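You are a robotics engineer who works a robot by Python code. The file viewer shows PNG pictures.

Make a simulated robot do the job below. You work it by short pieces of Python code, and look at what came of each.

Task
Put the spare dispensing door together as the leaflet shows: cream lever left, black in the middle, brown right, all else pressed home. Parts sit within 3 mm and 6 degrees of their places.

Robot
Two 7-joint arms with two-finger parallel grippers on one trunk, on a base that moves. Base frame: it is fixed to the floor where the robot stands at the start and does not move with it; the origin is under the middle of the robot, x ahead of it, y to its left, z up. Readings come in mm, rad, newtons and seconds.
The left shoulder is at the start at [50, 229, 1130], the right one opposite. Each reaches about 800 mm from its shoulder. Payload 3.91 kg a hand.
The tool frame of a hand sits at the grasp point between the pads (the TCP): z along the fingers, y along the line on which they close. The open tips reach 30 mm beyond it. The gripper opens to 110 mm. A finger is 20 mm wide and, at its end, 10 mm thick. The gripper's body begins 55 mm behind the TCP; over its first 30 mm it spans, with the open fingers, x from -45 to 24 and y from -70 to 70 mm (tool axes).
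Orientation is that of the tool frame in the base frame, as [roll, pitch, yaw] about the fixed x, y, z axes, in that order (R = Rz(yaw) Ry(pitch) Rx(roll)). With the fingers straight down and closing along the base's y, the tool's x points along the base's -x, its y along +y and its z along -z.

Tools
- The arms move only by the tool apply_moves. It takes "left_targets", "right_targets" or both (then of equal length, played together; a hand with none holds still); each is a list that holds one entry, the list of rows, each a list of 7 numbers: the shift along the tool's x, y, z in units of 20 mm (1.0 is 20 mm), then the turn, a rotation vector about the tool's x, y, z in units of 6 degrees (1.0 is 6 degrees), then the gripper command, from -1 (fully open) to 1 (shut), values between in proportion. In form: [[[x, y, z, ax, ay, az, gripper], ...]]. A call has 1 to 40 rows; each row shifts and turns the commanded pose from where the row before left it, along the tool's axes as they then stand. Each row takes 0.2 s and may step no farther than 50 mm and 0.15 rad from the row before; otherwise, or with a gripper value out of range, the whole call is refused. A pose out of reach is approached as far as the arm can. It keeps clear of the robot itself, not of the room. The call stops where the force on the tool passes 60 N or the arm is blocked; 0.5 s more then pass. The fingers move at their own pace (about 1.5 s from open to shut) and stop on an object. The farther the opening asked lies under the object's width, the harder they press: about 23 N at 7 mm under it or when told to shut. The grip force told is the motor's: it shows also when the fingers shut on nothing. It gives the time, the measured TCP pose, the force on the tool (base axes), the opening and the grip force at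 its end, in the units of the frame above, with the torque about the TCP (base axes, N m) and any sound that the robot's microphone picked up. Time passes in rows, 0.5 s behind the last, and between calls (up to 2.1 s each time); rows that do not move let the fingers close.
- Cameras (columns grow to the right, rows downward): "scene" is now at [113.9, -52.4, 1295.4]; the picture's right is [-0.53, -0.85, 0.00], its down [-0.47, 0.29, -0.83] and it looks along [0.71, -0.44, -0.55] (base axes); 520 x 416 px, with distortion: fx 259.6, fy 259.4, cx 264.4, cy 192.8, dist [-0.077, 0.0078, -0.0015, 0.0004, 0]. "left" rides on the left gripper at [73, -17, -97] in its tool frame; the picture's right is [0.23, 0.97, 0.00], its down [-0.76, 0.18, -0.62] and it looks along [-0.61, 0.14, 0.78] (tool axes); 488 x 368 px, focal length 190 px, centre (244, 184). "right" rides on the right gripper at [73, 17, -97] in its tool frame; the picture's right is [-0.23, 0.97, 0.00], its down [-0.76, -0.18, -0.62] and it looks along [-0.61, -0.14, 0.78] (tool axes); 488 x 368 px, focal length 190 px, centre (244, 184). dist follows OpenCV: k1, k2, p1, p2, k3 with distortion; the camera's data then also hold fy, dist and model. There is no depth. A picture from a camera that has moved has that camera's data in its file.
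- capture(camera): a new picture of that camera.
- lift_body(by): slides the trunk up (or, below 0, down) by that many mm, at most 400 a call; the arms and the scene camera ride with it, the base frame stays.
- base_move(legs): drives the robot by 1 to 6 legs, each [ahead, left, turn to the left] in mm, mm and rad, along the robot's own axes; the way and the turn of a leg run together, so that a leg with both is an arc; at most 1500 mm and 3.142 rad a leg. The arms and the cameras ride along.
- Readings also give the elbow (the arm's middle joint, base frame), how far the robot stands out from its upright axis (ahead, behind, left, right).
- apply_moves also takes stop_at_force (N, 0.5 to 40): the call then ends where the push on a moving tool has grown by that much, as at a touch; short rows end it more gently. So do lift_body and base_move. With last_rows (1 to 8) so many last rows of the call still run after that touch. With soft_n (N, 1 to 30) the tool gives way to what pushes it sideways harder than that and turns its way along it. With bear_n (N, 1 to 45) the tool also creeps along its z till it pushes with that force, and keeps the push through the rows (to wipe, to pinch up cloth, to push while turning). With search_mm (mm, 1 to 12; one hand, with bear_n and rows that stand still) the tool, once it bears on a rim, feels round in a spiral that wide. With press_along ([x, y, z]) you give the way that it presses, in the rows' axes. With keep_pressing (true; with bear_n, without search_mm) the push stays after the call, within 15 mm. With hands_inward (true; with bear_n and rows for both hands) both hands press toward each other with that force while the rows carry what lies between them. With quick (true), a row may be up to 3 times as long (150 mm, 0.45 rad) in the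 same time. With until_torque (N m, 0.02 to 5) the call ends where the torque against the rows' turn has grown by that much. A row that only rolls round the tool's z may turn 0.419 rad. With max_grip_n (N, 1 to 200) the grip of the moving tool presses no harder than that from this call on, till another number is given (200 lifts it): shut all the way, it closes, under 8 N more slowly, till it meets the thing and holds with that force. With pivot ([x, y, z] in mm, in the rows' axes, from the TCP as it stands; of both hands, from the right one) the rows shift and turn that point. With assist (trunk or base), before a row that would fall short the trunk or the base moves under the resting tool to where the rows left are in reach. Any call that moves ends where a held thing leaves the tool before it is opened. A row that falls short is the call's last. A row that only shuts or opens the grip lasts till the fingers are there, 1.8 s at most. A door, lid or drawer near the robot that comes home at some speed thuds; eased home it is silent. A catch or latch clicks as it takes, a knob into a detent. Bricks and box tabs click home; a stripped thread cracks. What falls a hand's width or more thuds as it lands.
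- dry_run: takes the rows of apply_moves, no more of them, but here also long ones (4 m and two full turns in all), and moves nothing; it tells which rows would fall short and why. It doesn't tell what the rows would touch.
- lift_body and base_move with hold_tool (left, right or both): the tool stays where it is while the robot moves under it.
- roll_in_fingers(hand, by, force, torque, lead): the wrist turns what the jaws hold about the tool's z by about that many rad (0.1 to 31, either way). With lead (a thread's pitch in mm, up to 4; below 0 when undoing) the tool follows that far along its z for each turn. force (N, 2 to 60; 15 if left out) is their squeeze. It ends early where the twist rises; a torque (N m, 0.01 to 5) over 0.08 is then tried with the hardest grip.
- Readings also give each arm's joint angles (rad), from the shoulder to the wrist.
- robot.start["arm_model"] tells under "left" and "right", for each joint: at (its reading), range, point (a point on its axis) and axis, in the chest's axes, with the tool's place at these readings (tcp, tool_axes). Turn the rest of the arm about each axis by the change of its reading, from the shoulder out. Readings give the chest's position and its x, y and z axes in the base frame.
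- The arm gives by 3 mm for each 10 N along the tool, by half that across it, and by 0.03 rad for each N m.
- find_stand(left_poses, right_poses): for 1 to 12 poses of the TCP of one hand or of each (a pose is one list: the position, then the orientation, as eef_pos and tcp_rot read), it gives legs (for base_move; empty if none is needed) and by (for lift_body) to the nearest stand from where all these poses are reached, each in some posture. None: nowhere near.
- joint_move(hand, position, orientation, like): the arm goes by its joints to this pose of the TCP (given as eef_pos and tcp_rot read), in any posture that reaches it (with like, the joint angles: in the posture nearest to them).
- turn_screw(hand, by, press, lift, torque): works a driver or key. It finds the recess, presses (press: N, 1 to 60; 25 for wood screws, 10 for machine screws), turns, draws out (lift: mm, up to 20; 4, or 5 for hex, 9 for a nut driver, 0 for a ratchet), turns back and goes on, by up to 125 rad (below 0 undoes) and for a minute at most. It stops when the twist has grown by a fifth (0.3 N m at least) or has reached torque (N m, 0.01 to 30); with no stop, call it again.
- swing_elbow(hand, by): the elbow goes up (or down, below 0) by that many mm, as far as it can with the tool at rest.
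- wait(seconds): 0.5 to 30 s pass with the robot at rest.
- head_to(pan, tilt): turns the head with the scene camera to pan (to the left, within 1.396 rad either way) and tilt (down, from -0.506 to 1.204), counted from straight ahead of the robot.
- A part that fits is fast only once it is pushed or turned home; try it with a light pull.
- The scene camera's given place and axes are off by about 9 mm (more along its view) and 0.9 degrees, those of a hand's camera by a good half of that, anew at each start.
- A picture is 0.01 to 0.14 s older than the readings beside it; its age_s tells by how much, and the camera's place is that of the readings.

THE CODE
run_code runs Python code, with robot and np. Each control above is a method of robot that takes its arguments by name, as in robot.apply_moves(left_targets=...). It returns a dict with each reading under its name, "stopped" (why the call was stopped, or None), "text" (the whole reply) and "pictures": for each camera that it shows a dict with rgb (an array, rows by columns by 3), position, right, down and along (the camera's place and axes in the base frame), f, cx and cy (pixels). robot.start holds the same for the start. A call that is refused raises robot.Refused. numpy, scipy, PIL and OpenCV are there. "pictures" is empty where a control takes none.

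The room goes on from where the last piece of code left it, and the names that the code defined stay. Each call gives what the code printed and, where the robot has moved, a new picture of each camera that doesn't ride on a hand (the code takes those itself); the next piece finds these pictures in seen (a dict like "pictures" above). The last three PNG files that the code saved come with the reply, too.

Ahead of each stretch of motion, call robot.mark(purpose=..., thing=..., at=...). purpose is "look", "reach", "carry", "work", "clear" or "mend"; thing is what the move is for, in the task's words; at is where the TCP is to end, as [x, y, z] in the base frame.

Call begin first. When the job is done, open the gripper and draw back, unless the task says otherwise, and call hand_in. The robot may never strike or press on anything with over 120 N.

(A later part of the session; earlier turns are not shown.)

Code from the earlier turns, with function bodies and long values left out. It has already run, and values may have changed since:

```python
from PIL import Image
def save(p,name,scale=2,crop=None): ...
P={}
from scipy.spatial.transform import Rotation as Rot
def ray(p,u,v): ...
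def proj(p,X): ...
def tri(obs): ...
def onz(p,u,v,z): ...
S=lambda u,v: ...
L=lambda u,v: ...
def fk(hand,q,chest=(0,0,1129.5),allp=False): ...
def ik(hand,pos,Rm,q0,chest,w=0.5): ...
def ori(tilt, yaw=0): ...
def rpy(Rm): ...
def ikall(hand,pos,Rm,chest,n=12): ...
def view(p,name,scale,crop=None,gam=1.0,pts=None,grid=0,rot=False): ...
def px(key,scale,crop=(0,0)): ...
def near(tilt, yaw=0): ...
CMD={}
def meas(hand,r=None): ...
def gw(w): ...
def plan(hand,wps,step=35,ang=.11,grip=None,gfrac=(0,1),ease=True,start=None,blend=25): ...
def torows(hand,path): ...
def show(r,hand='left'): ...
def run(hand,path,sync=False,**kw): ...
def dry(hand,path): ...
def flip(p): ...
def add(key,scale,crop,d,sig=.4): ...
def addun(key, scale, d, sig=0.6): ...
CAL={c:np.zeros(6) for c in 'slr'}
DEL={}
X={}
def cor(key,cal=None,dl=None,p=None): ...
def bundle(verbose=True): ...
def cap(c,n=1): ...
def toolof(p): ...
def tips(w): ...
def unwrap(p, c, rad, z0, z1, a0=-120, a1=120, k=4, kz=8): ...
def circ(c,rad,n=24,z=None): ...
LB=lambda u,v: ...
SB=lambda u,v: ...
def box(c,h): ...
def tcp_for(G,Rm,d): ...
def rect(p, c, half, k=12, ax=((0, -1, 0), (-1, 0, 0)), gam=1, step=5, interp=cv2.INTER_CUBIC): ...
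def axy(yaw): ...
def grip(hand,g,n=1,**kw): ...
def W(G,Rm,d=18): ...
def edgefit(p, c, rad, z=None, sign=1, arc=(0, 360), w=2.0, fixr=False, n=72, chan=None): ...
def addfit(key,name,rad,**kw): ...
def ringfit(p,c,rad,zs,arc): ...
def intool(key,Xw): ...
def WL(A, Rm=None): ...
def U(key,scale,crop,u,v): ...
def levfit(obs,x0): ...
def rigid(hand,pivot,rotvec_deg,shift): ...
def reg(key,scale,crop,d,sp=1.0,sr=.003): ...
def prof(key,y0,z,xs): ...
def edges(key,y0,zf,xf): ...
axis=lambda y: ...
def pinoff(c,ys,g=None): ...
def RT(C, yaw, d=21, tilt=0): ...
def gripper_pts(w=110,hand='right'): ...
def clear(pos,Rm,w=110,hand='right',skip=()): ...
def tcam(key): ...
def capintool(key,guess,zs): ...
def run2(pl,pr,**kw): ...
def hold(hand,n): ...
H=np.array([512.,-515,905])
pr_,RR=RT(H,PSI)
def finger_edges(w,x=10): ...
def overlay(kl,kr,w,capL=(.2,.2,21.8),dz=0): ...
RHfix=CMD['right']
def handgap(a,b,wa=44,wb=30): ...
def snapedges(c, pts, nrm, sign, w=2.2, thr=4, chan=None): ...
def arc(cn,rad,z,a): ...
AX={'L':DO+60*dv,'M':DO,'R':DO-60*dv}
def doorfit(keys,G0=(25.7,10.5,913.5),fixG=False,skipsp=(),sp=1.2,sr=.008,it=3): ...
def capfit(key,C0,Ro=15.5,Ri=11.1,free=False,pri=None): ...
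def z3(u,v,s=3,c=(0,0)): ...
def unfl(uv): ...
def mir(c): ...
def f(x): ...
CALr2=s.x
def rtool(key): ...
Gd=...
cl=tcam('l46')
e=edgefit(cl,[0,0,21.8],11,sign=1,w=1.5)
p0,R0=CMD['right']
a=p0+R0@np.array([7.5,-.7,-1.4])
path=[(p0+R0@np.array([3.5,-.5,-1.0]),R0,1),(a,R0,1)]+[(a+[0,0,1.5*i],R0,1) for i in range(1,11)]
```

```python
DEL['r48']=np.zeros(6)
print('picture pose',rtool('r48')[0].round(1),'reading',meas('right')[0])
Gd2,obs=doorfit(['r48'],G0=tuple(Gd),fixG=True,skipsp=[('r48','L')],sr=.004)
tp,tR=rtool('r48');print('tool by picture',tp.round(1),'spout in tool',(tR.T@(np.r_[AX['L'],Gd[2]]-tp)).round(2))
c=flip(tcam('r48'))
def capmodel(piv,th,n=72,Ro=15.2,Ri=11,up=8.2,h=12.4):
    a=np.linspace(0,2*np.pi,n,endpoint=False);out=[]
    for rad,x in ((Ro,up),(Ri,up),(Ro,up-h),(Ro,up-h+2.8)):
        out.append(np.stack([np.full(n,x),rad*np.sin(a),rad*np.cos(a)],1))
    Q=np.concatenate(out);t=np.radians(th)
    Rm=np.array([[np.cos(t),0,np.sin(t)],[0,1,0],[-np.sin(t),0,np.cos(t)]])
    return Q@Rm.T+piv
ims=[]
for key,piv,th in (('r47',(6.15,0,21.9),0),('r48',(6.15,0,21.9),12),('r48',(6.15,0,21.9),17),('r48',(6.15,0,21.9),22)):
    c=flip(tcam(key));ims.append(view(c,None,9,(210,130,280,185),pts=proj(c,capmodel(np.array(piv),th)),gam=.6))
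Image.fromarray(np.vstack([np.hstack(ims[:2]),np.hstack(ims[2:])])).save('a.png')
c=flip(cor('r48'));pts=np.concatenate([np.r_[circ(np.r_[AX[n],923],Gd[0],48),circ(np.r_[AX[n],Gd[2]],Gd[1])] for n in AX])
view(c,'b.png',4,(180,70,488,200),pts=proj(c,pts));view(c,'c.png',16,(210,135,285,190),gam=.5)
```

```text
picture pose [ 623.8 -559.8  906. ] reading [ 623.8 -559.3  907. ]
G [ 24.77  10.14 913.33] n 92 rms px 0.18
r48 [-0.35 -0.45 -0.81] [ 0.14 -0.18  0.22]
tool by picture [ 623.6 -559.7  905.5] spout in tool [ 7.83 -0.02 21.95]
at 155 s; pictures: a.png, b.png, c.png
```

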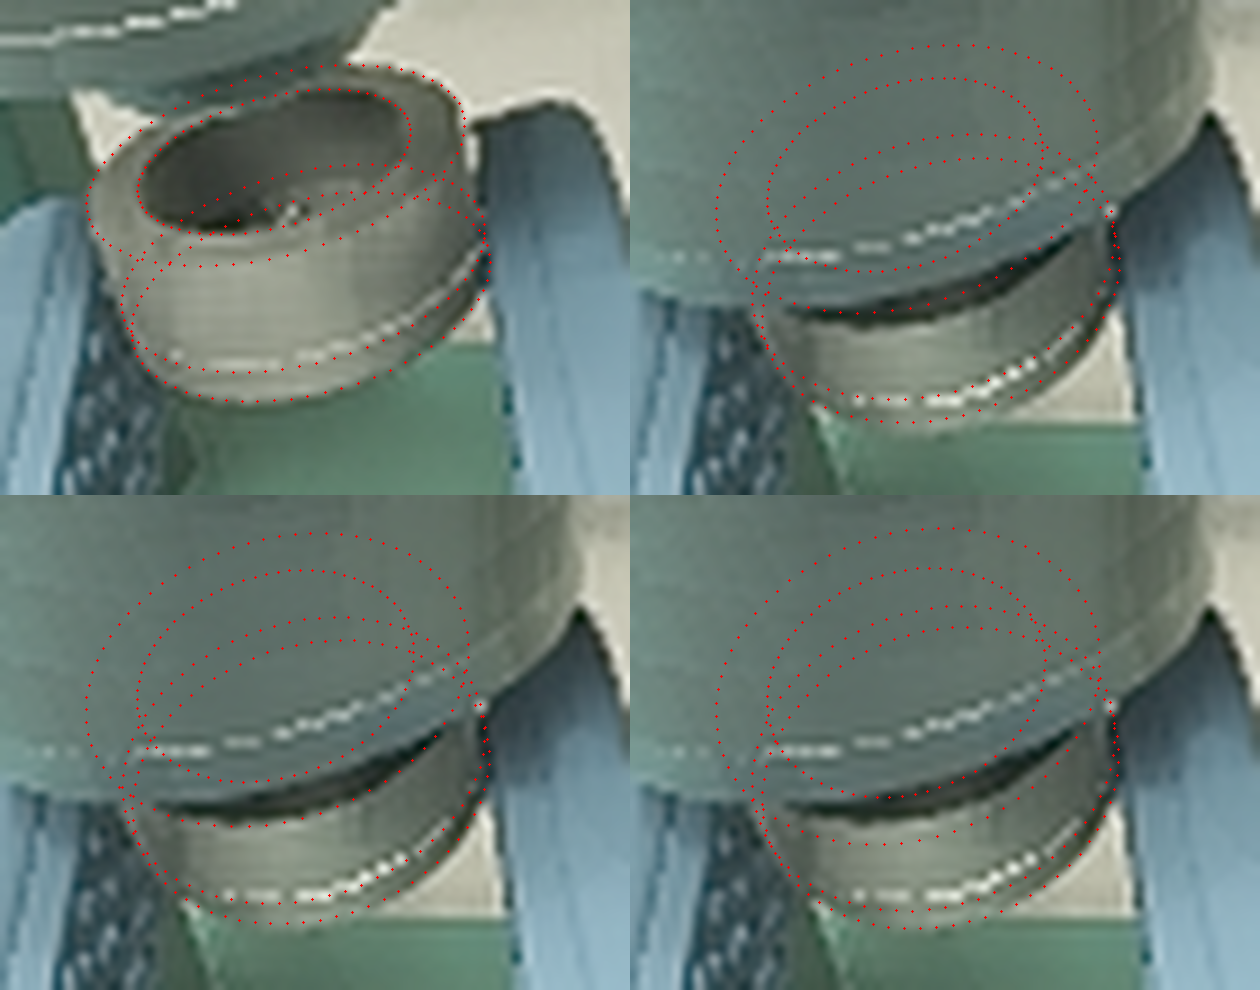

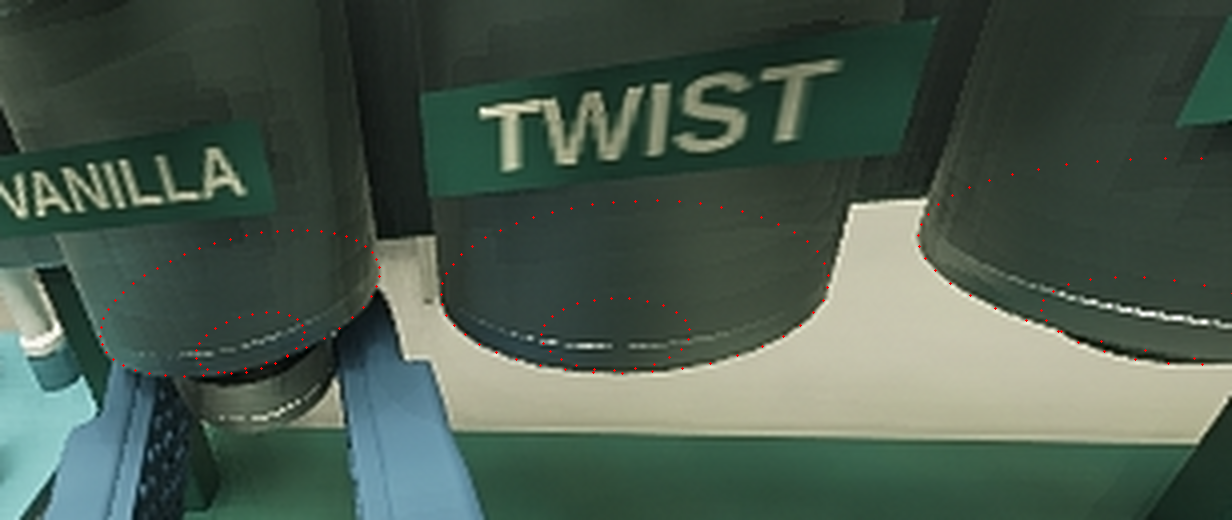

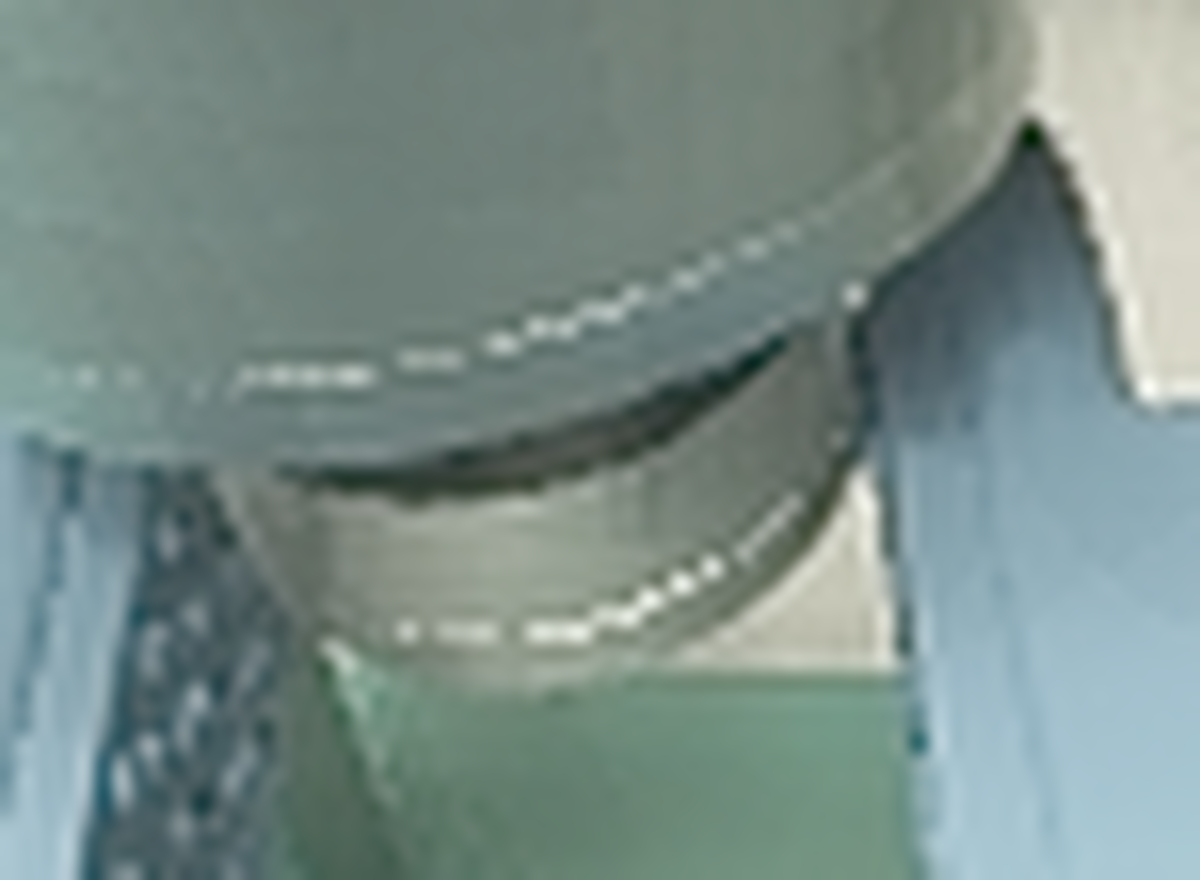

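```python
p0,R0=CMD['right']
robot.mark(purpose='mend',thing='cap',at=[float(v) for v in (p0+R0@np.array([1.2,0,-2.1])).round()])
r=run('right',[(p0+R0@np.array([1.2,0,-2.1])*k/3,R0,1) for k in (1,2,3)]+[(p0+R0@np.array([1.2,0,-2.1]),R0,1)]*2,stop_at_force=10)
P['r49']=flip(cap('right',4))
def tiltview(key,ths,piv=(6.15,0,21.9),name='a.png'):
    c=flip(tcam(key));ims=[view(c,None,9,(210,130,280,185),gam=.6)]+[view(c,None,9,(210,130,280,185),pts=proj(c,capmodel(np.array(piv),th)),gam=.6) for th in ths]
    Image.fromarray(np.vstack([np.hstack(ims[:2]),np.hstack(ims[2:])])).save(name)
tiltview('r49',(5,10,15))
def spoutintool(key,n):
    DEL[key]=np.zeros(6);doorfit([key],G0=tuple(Gd),fixG=True,skipsp=[(key,n)],sr=.004)
    tp,tR=rtool(key);s=tR.T@(np.r_[AX[n],Gd[2]]-tp);print('tool by picture',tp.round(1),'spout in tool',s.round(2));return s
spoutintool('r49','L')
```

```text
t=156.2 right pos [ 623.8 -559.3  907.1] cmd [ 621.8 -560.   908.2] rot err deg [-0.1  0.1 -0.1] F [4.5, 1.9, -6.3] M [-0.06, 0.2, 0.0] w 29.8 gf 23.0 stopped None
   | right joints allow a turn about the tool's z of: [1.571, -2.443]
G [ 24.76  10.14 913.33] n 77 rms px 0.32
r49 [-2.58  1.92 -3.31] [ 0.16 -1.16 -1.12]
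tool by picture [ 625.3 -558.9  905.9] spout in tool [ 7.22 -0.25 20.11]
at 156 s; pictures: scene, a.png
```

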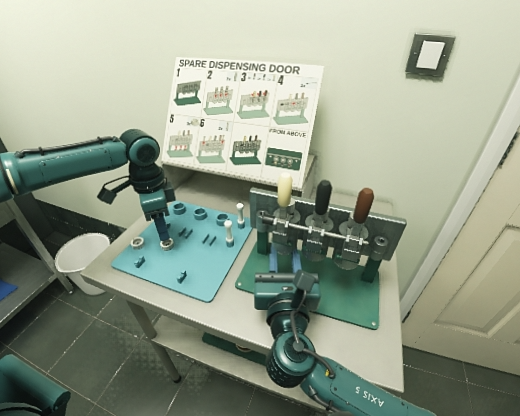

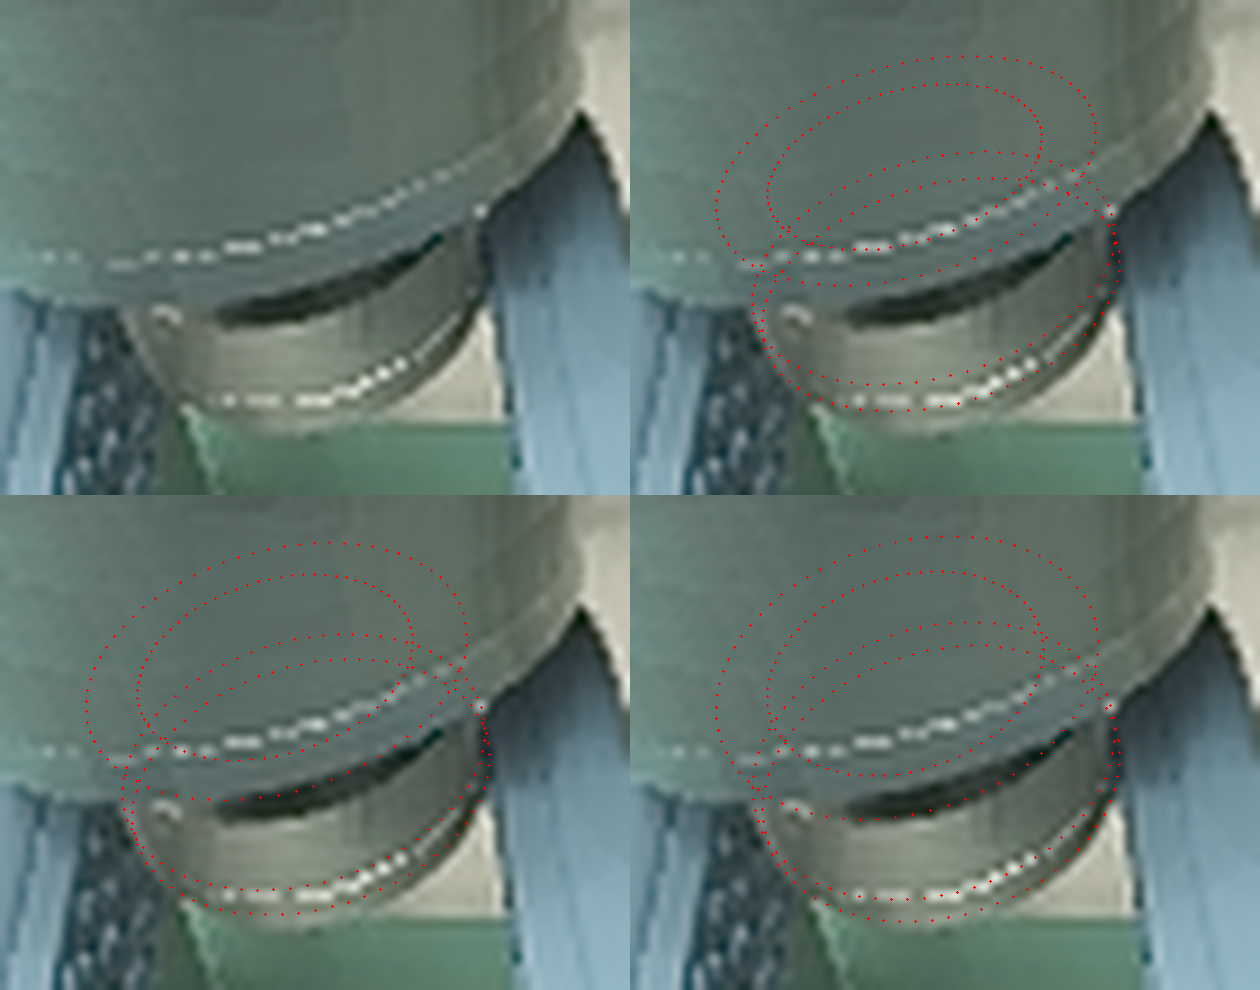

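```python
p0,R0=CMD['right']
def tipabout(p,Rm,piv,deg):
    Q=Rm@Rot.from_rotvec([0,-np.radians(deg),0]).as_matrix();return p+Rm@np.array(piv)-Q@np.array(piv),Q
pa=p0+R0@np.array([-1.8,0,1.1])
path=[(pa,R0,1)]+[(*tipabout(pa,R0,(16,0,30.6),d),1) for d in np.linspace(1.5,9,6)];path+=[path[-1]]*2
print(path[-1][0].round(1),path[-1][1][:,2].round(2),clear(path[-1][0],path[-1][1],30,skip=('barrels',)))
robot.mark(purpose='mend',thing='cap',at=[float(v) for v in path[-1][0].round()])
r=run('right',path,stop_at_force=10)
P['r50']=flip(cap('right',4));tiltview('r50',(5,10,15))
view(flip(cor('r50')),'b.png',2.5,gam=.7)
```

```text
[ 620.9 -560.3  911.4] [ 0.94  0.31 -0.16] (16.2, 'back')
t=158.2 right pos [ 621.9 -559.5  911. ] cmd [ 620.9 -560.3  911.4] rot err deg [-0.1 -0.3 -0.2] F [2.9, -0.5, -4.1] M [-0.05, 0.1, 0.03] w 29.8 gf 22.8 stopped None
   | right joints allow a turn about the tool's z of: [1.222, -2.443]
at 158 s; pictures: scene, a.png, b.png
```

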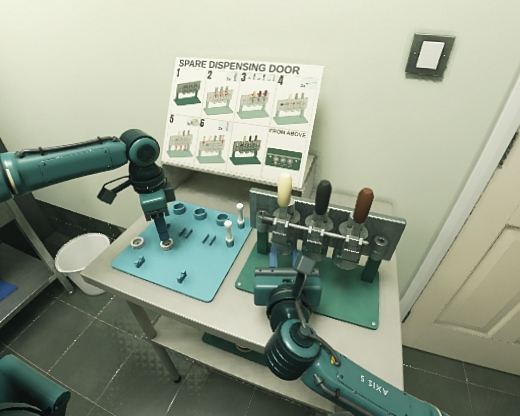

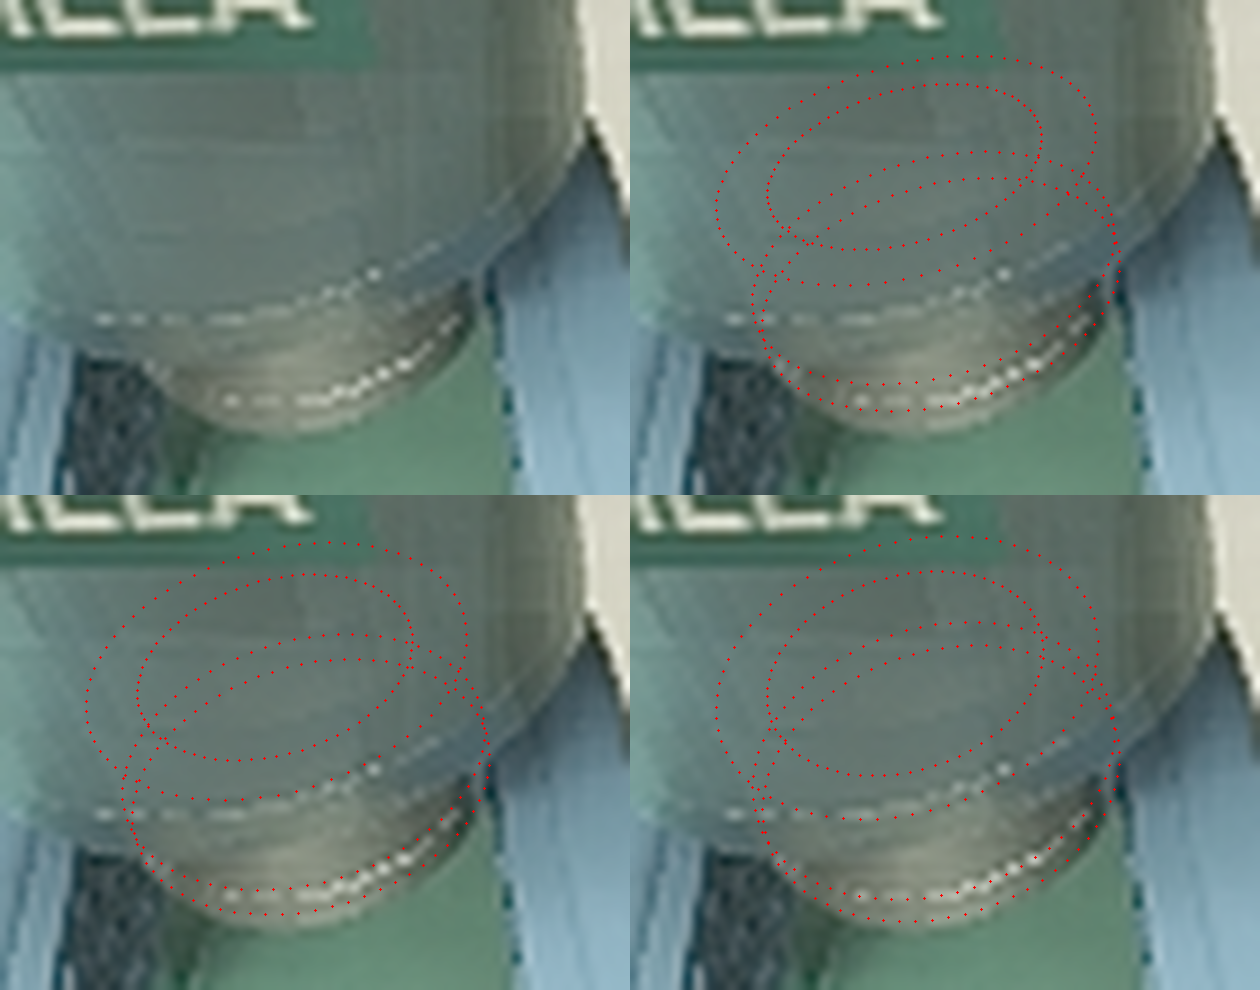

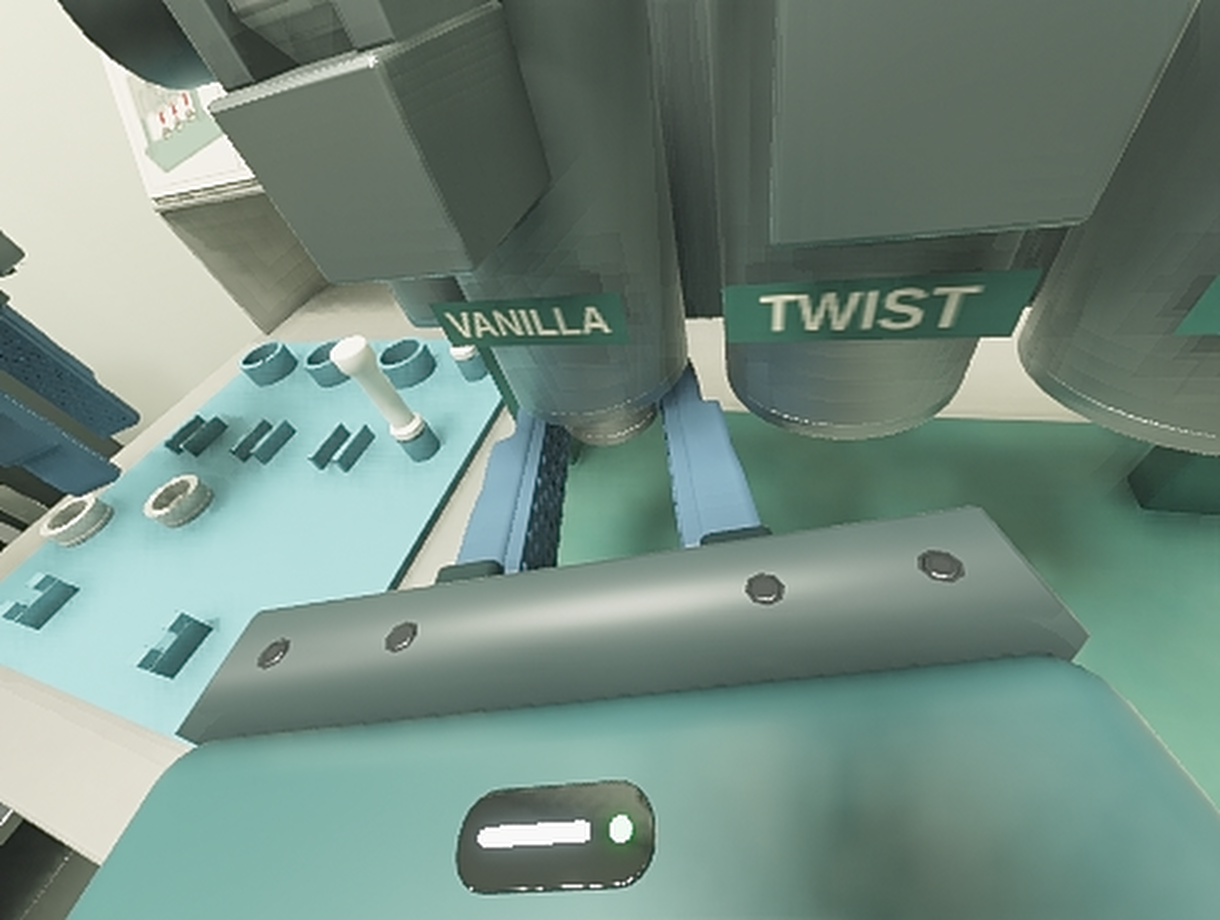

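```python
p0,R0=CMD['right']
robot.mark(purpose='work',thing='cap',at=[621,-560,914])
r=run('right',[(p0+[0.3,0.1,1.0*i],R0,1) for i in range(1,9)],stop_at_force=12)
P['r51']=flip(cap('right',4));tiltview('r51',(5,10,15))
```

```text
t=160.2 right pos [ 620.6 -559.6  915. ] cmd [ 621.2 -560.2  919.4] rot err deg [-0.4  0.4  0.1] F [0.2, 0.6, -15.4] M [-0.13, 0.35, 0.0] w 29.9 gf 23.4 stopped None
   | right joints allow a turn about the tool's z of: [1.222, -2.443]
   | heard: snap
at 160 s; pictures: scene, a.png
```

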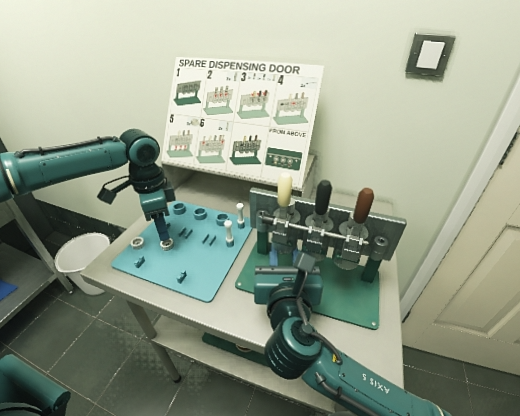

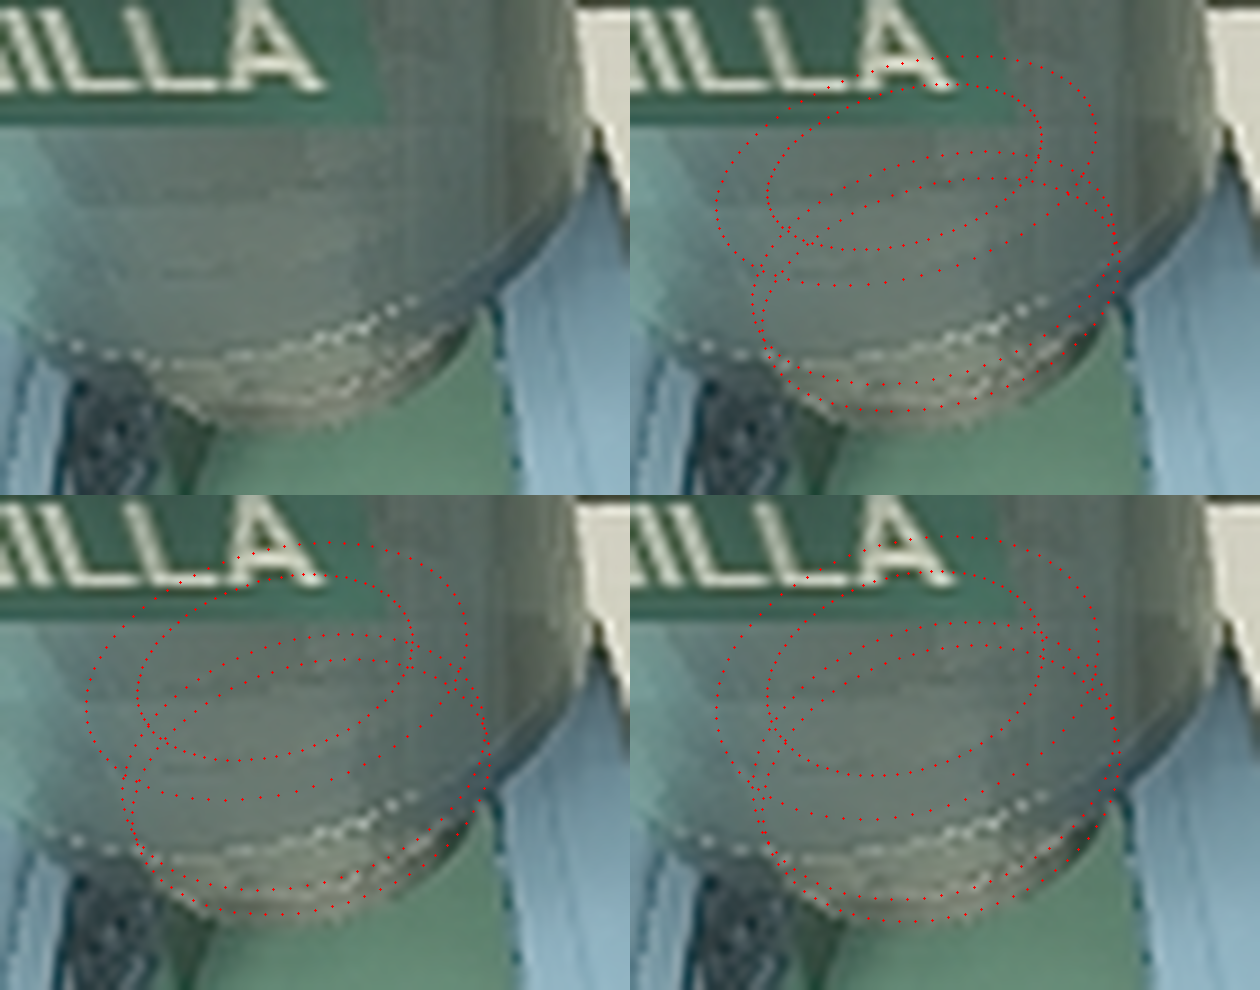

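```python
p0,R0=CMD['right']
r=run('right',[(p0+[0,0,-d],R0,1) for d in (2.7,5.4,5.4,5.4)])
def findcap(key,g):
    c=cor(key);red=P[key]['rgb'][...,0].astype(np.float32)
    e2=edgefit(c,g,11,sign=1,w=3);e2=edgefit(c,e2[0],11,sign=1,w=1.5);e1=edgefit(c,e2[0],15.6,sign=-1,chan=red,arc=(90,360));print(e1,e2)
    t=intool(key,e2[0])[0];print('cap top in tool',t,'picture pose',toolof(P[key])[0]);return t
tM=findcap('l47',X['cM']);print(meas('left')[0],CMD['left'][0])
view(P['l47'],'a.png',2.5)
```

```text
t=161.0 right pos [ 620.6 -559.6  915. ] cmd [ 621.2 -560.2  914. ] rot err deg [ 0.  -0.5  0.1] F [2.1, 0.4, -1.6] M [-0.06, 0.11, -0.04] w 29.8 gf 22.8 stopped None
   | right joints allow a turn about the tool's z of: [1.222, -2.443]
(array([ 626.871, -261.069,  838.858]), np.float64(15.5764450369695), np.float64(0.0976737699088777)) (array([ 626.904, -261.145,  838.858]), np.float64(11.041336368975376), np.float64(0.1696847337899954))
cap top in tool [-1.211 -1.974 67.3  ] picture pose [ 627.528 -259.14   906.169]
[ 626.2 -258.9  906.6] [ 628.3 -261.5  905. ]
at 161 s; pictures: scene, a.png
```

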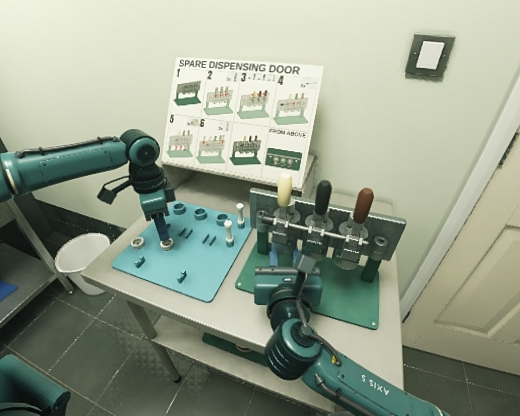

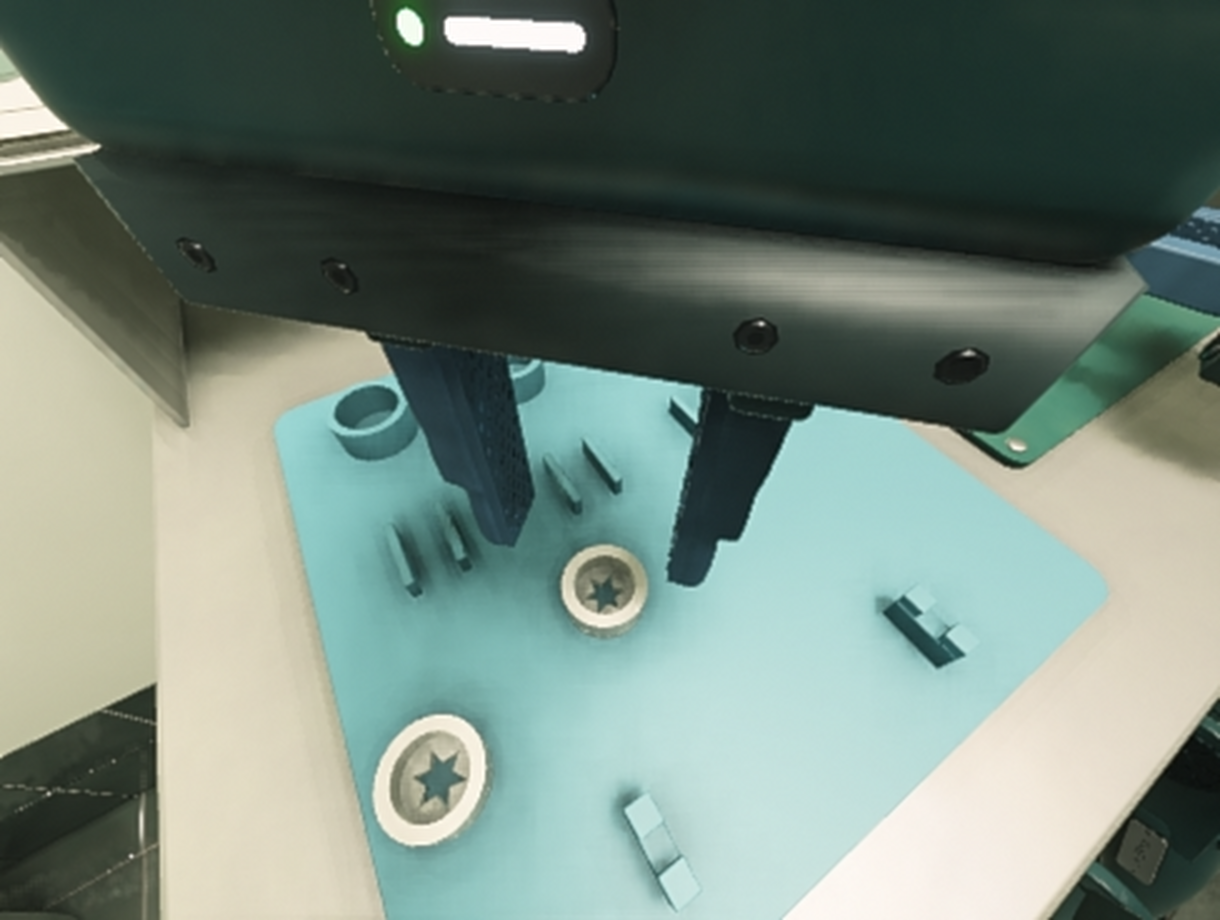

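```python
p0,R0=CMD['right']
r=run('right',[(p0+[0,0,-2.2],R0,1)]*3)
ok=r['right_force'][2]>1.5 and r['right_eef_pos'][2]>913.8
print('holds',ok)
if ok:
    robot.mark(purpose='clear',thing='cap',at=[465,-562,895])
    r=grip('right',gw(44))
    p0,R0=CMD['right'];h=np.array([np.cos(np.radians(18)),np.sin(np.radians(18)),0])
    PRE=(RHfix[0]-45*RR[:,2],RR)
    pr=plan('right',[(p0-45*h-[0,0,6],ori(5,18)),PRE],step=22,ang=.08,blend=15)
    pL0,RL0=CMD['left']
    pl=plan('left',[pL0+RL0@np.array([-.7,-2.1,45.5])],step=12)
    print([clear(q,Q,44,skip=('barrels',))[0] for q,Q,g in pr],pl[-1][0])
    robot.mark(purpose='reach',thing='cap',at=[float(v) for v in pl[-1][0].round()])
    r=run2(pl,pr)
    r=grip('left',1)
    P['r52']=flip(cap('right',4));P['l52']=flip(cap('left',4))
    view(flip(cor('r52')),'a.png',6,(290,10,488,110),gam=.7);view(P['l52'],'b.png',6,(170,130,320,290));capintool('l52',(0,0),(21.8,))
```

```text
t=161.7 right pos [ 620.6 -559.6  914.5] cmd [ 621.2 -560.2  911.8] rot err deg [ 0.1 -0.9  0. ] F [1.9, -0.4, 4.0] M [0.0, -0.01, -0.01] w 29.8 gf 22.4 stopped None
   | right joints allow a turn about the tool's z of: [1.222, -2.443]
holds True
t=162.8 right pos [ 618.4 -557.1  914.2] cmd [ 621.2 -560.2  911.8] rot err deg [ 0.1 -1.   0.3] F [-2.2, 6.7, -0.5] M [-0.04, -0.04, 0.01] w 42.4 gf 0.1 stopped None
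   | right joints allow a turn about the tool's z of: [1.222, -2.443]
[19.2, 32.1, 47.6, 44.7, 42.3, 40.0, 37.8, 35.6, 33.7, 33.7, 34.1] [ 627.31 -263.48  859.5 ]
t=165.4 left pos [ 625.3 -261.4  859.4] cmd [ 627.3 -263.5  859.5] rot err deg [0.2 0.1 0. ] F [0.2, 0.5, 0.9] M [0.02, 0.02, 0.0] w 43.8 gf 0.0 stopped None
   | left joints allow a turn about the tool's z of: [2.618, -3.316]
   | right joints allow a turn about the tool's z of: [1.222, -2.094]
t=165.4 right pos [ 462.  -561.7  894.5] cmd [ 463.2 -562.   895.5] rot err deg [-0.1 -0.2 -0.1] F [-0.1, 0.3, 0.1] M [0.01, 0.0, 0.0] w 44.1 gf 0.0 stopped None
   | left joints allow a turn about the tool's z of: [2.618, -3.316]
   | right joints allow a turn about the tool's z of: [1.222, -2.094]
t=166.1 left pos [ 625.3 -261.3  859.4] cmd [ 627.3 -263.5  859.5] rot err deg [0.2 0.1 0. ] F [1.0, 0.7, 0.5] M [0.04, 0.0, 0.02] w 29.5 gf 23.2 stopped None
   | left joints allow a turn about the tool's z of: [2.618, -3.316]
21.8 (array([-0.992,  0.296, 21.8  ]), np.float64(11.121356693159907), np.float64(0.20202067571013546)) (array([-1.516,  0.383, 21.8  ]), np.float64(15.075742266862509), np.float64(0.2774265854358738))
at 166 s; pictures: scene, a.png, b.png
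```

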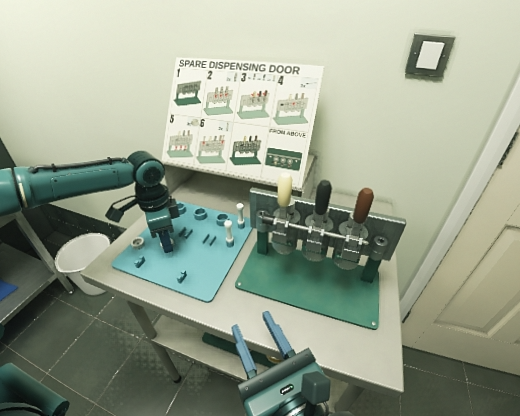

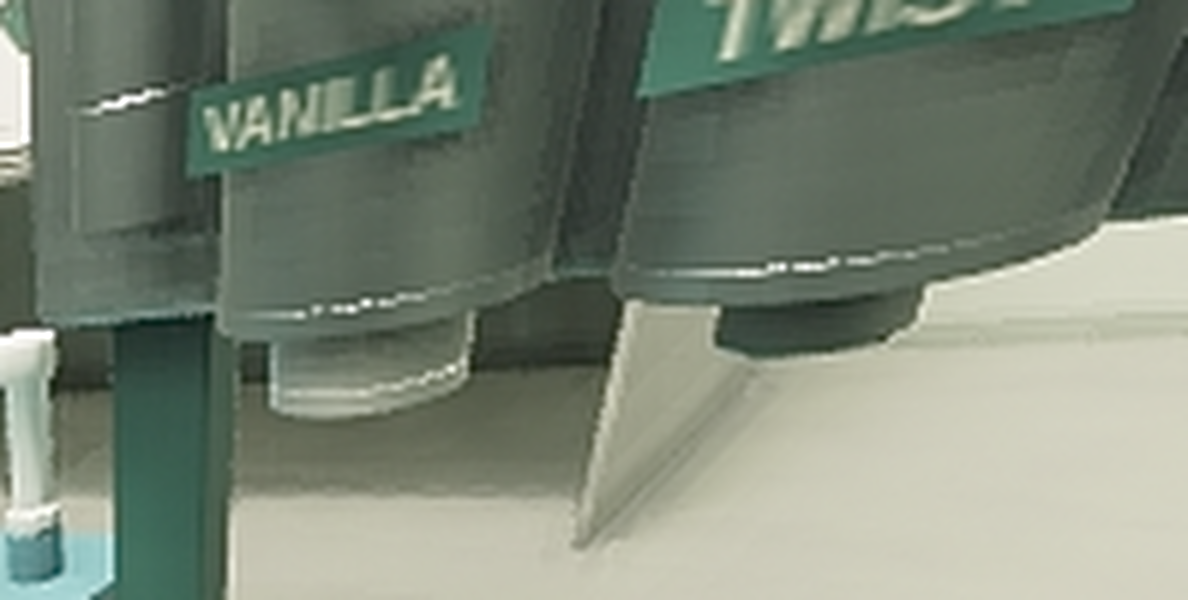

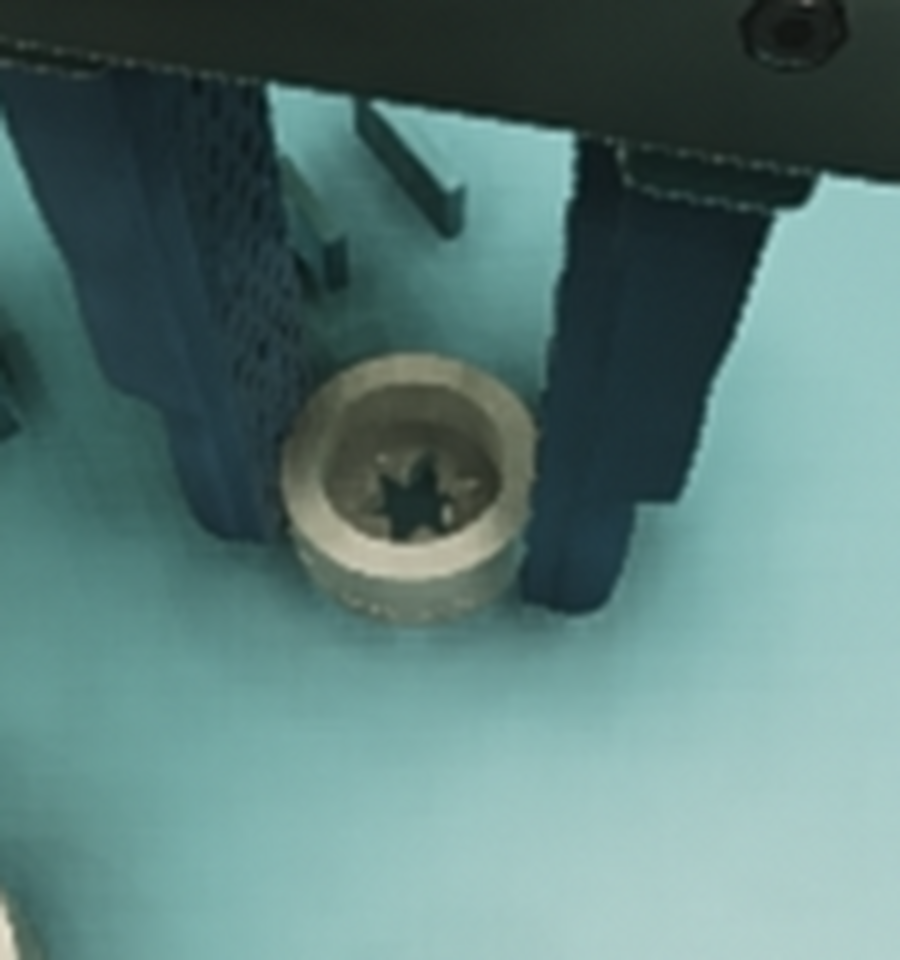

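```python
pl=plan('left',[CMD['left'][0]+[0,0,40],np.array([555,-430,930.]),H+[0,0,19.1]],step=35)
pr=hold('right',len(pl)-1)+plan('right',[RHfix[0]+[.7,.2,0]],step=18,grip=gw(42))
print(len(pl),len(pr),min(clear(q,Q,30,'left') for q,Q,g in pl[2:]))
n=max(len(pl),len(pr));pl2=pl+[pl[-1]]*(n-len(pl));print([handgap(a,b,30,44) for a,b in zip(pl2,pr)])
robot.mark(purpose='carry',thing='cap',at=[512,-515,924])
r=run2(pl,pr)
P['r53']=flip(cap('right',4));P['l53']=flip(cap('left',4));overlay('l53','r53',r['right_gripper_width'],capL=(-.25,.1,20.5))
```

```text
12 16 (22.1, 'ledges')
[229, 226, 208, 182, 157, 134, 114, 95, 65, 36, 19, 14, 15, 14, 14, 14]
t=169.8 left pos [ 511.  -513.4  924.7] cmd [ 512.  -515.   924.1] rot err deg [0.2 0.1 0. ] F [0.6, 0.6, 0.8] M [-0.03, 0.02, -0.01] w 29.5 gf 23.0 stopped None
   | left joints allow a turn about the tool's z of: [3.491, -2.269]
   | right joints allow a turn about the tool's z of: [1.396, -2.269]
t=169.8 right pos [ 494.4 -530.   895.7] cmd [ 495.7 -529.9  895.5] rot err deg [-0.1 -0.4  0. ] F [-0.3, -1.5, 0.8] M [0.01, 0.02, -0.03] w 41.7 gf 0.2 stopped None
   | left joints allow a turn about the tool's z of: [3.491, -2.269]
   | right joints allow a turn about the tool's z of: [1.396, -2.269]
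cap in right tool [ 8.419  0.239 23.637]
at 170 s; pictures: scene, a.png, b.png
```

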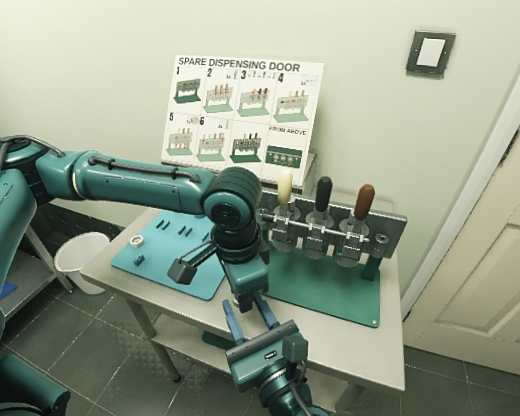

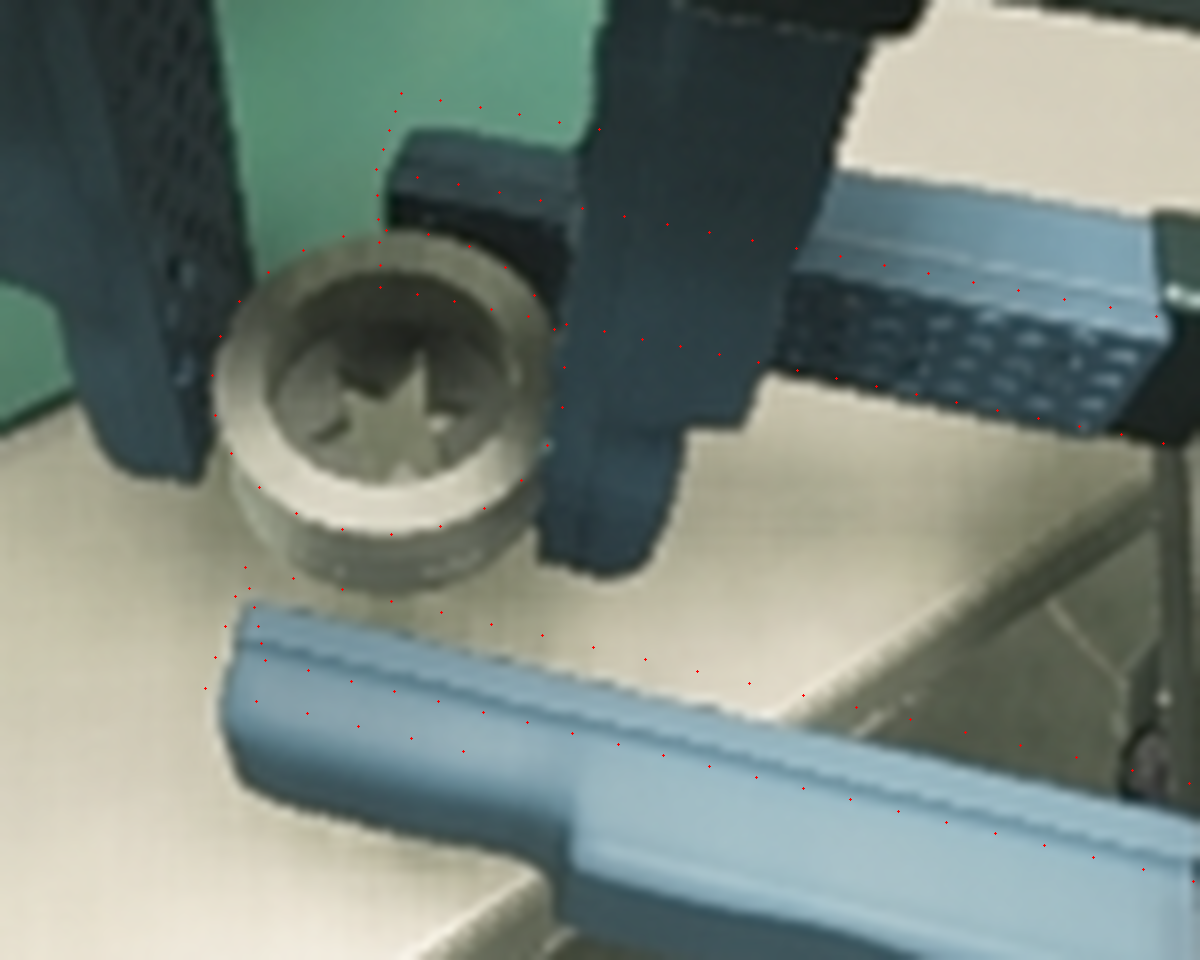

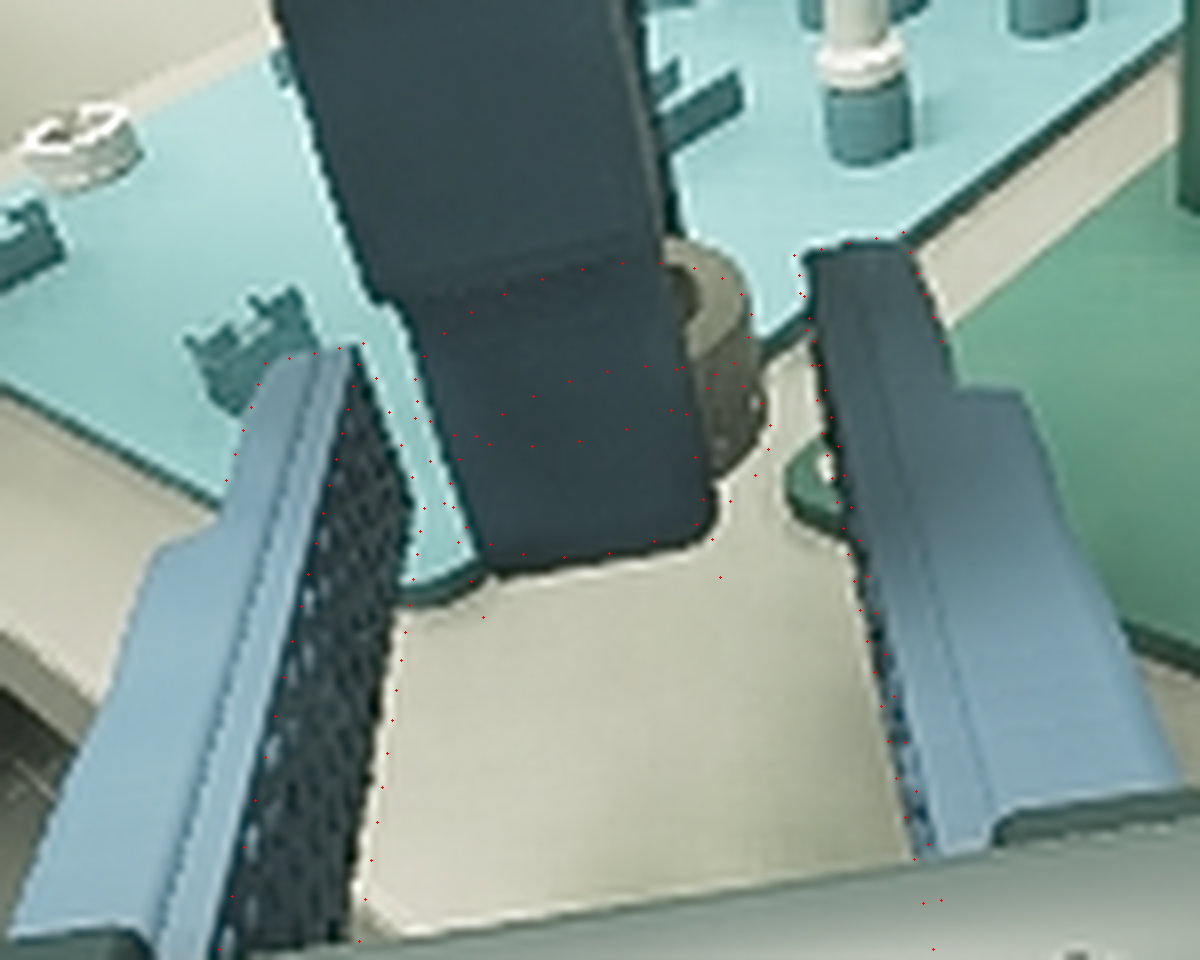

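```python
p0,R0=CMD['right'];q=p0+R0@np.array([-1.7,.9,1.3])
r=run('right',[(q,R0,gw(38)),(q,R0,1)]);show(r,'left')
RH2=CMD['right']
P['r54']=flip(cap('right',4));P['l54']=flip(cap('left',4));overlay('l54','r54',31,capL=(-.25,.1,20.5))
```

```text
t=170.5 right pos [ 495.8 -530.3  893.4] cmd [ 497.3 -529.6  893.8] rot err deg [-0.1 -0.4 -0.1] F [0.3, 0.0, 0.4] M [-0.01, 0.02, 0.01] w 30.0 gf 23.2 stopped None
   | right joints allow a turn about the tool's z of: [1.396, -2.269]
t=170.5 left pos [ 510.9 -513.2  924.6] cmd [ 512.  -515.   924.1] rot err deg [0.2 0.1 0. ] F [-0.8, 0.9, -0.7] M [0.04, 0.02, -0.01] w 29.5 gf 22.5 stopped None
   | right joints allow a turn about the tool's z of: [1.396, -2.269]
cap in right tool [10.634 -1.207 22.933]
at 171 s; pictures: scene, a.png, b.png
```

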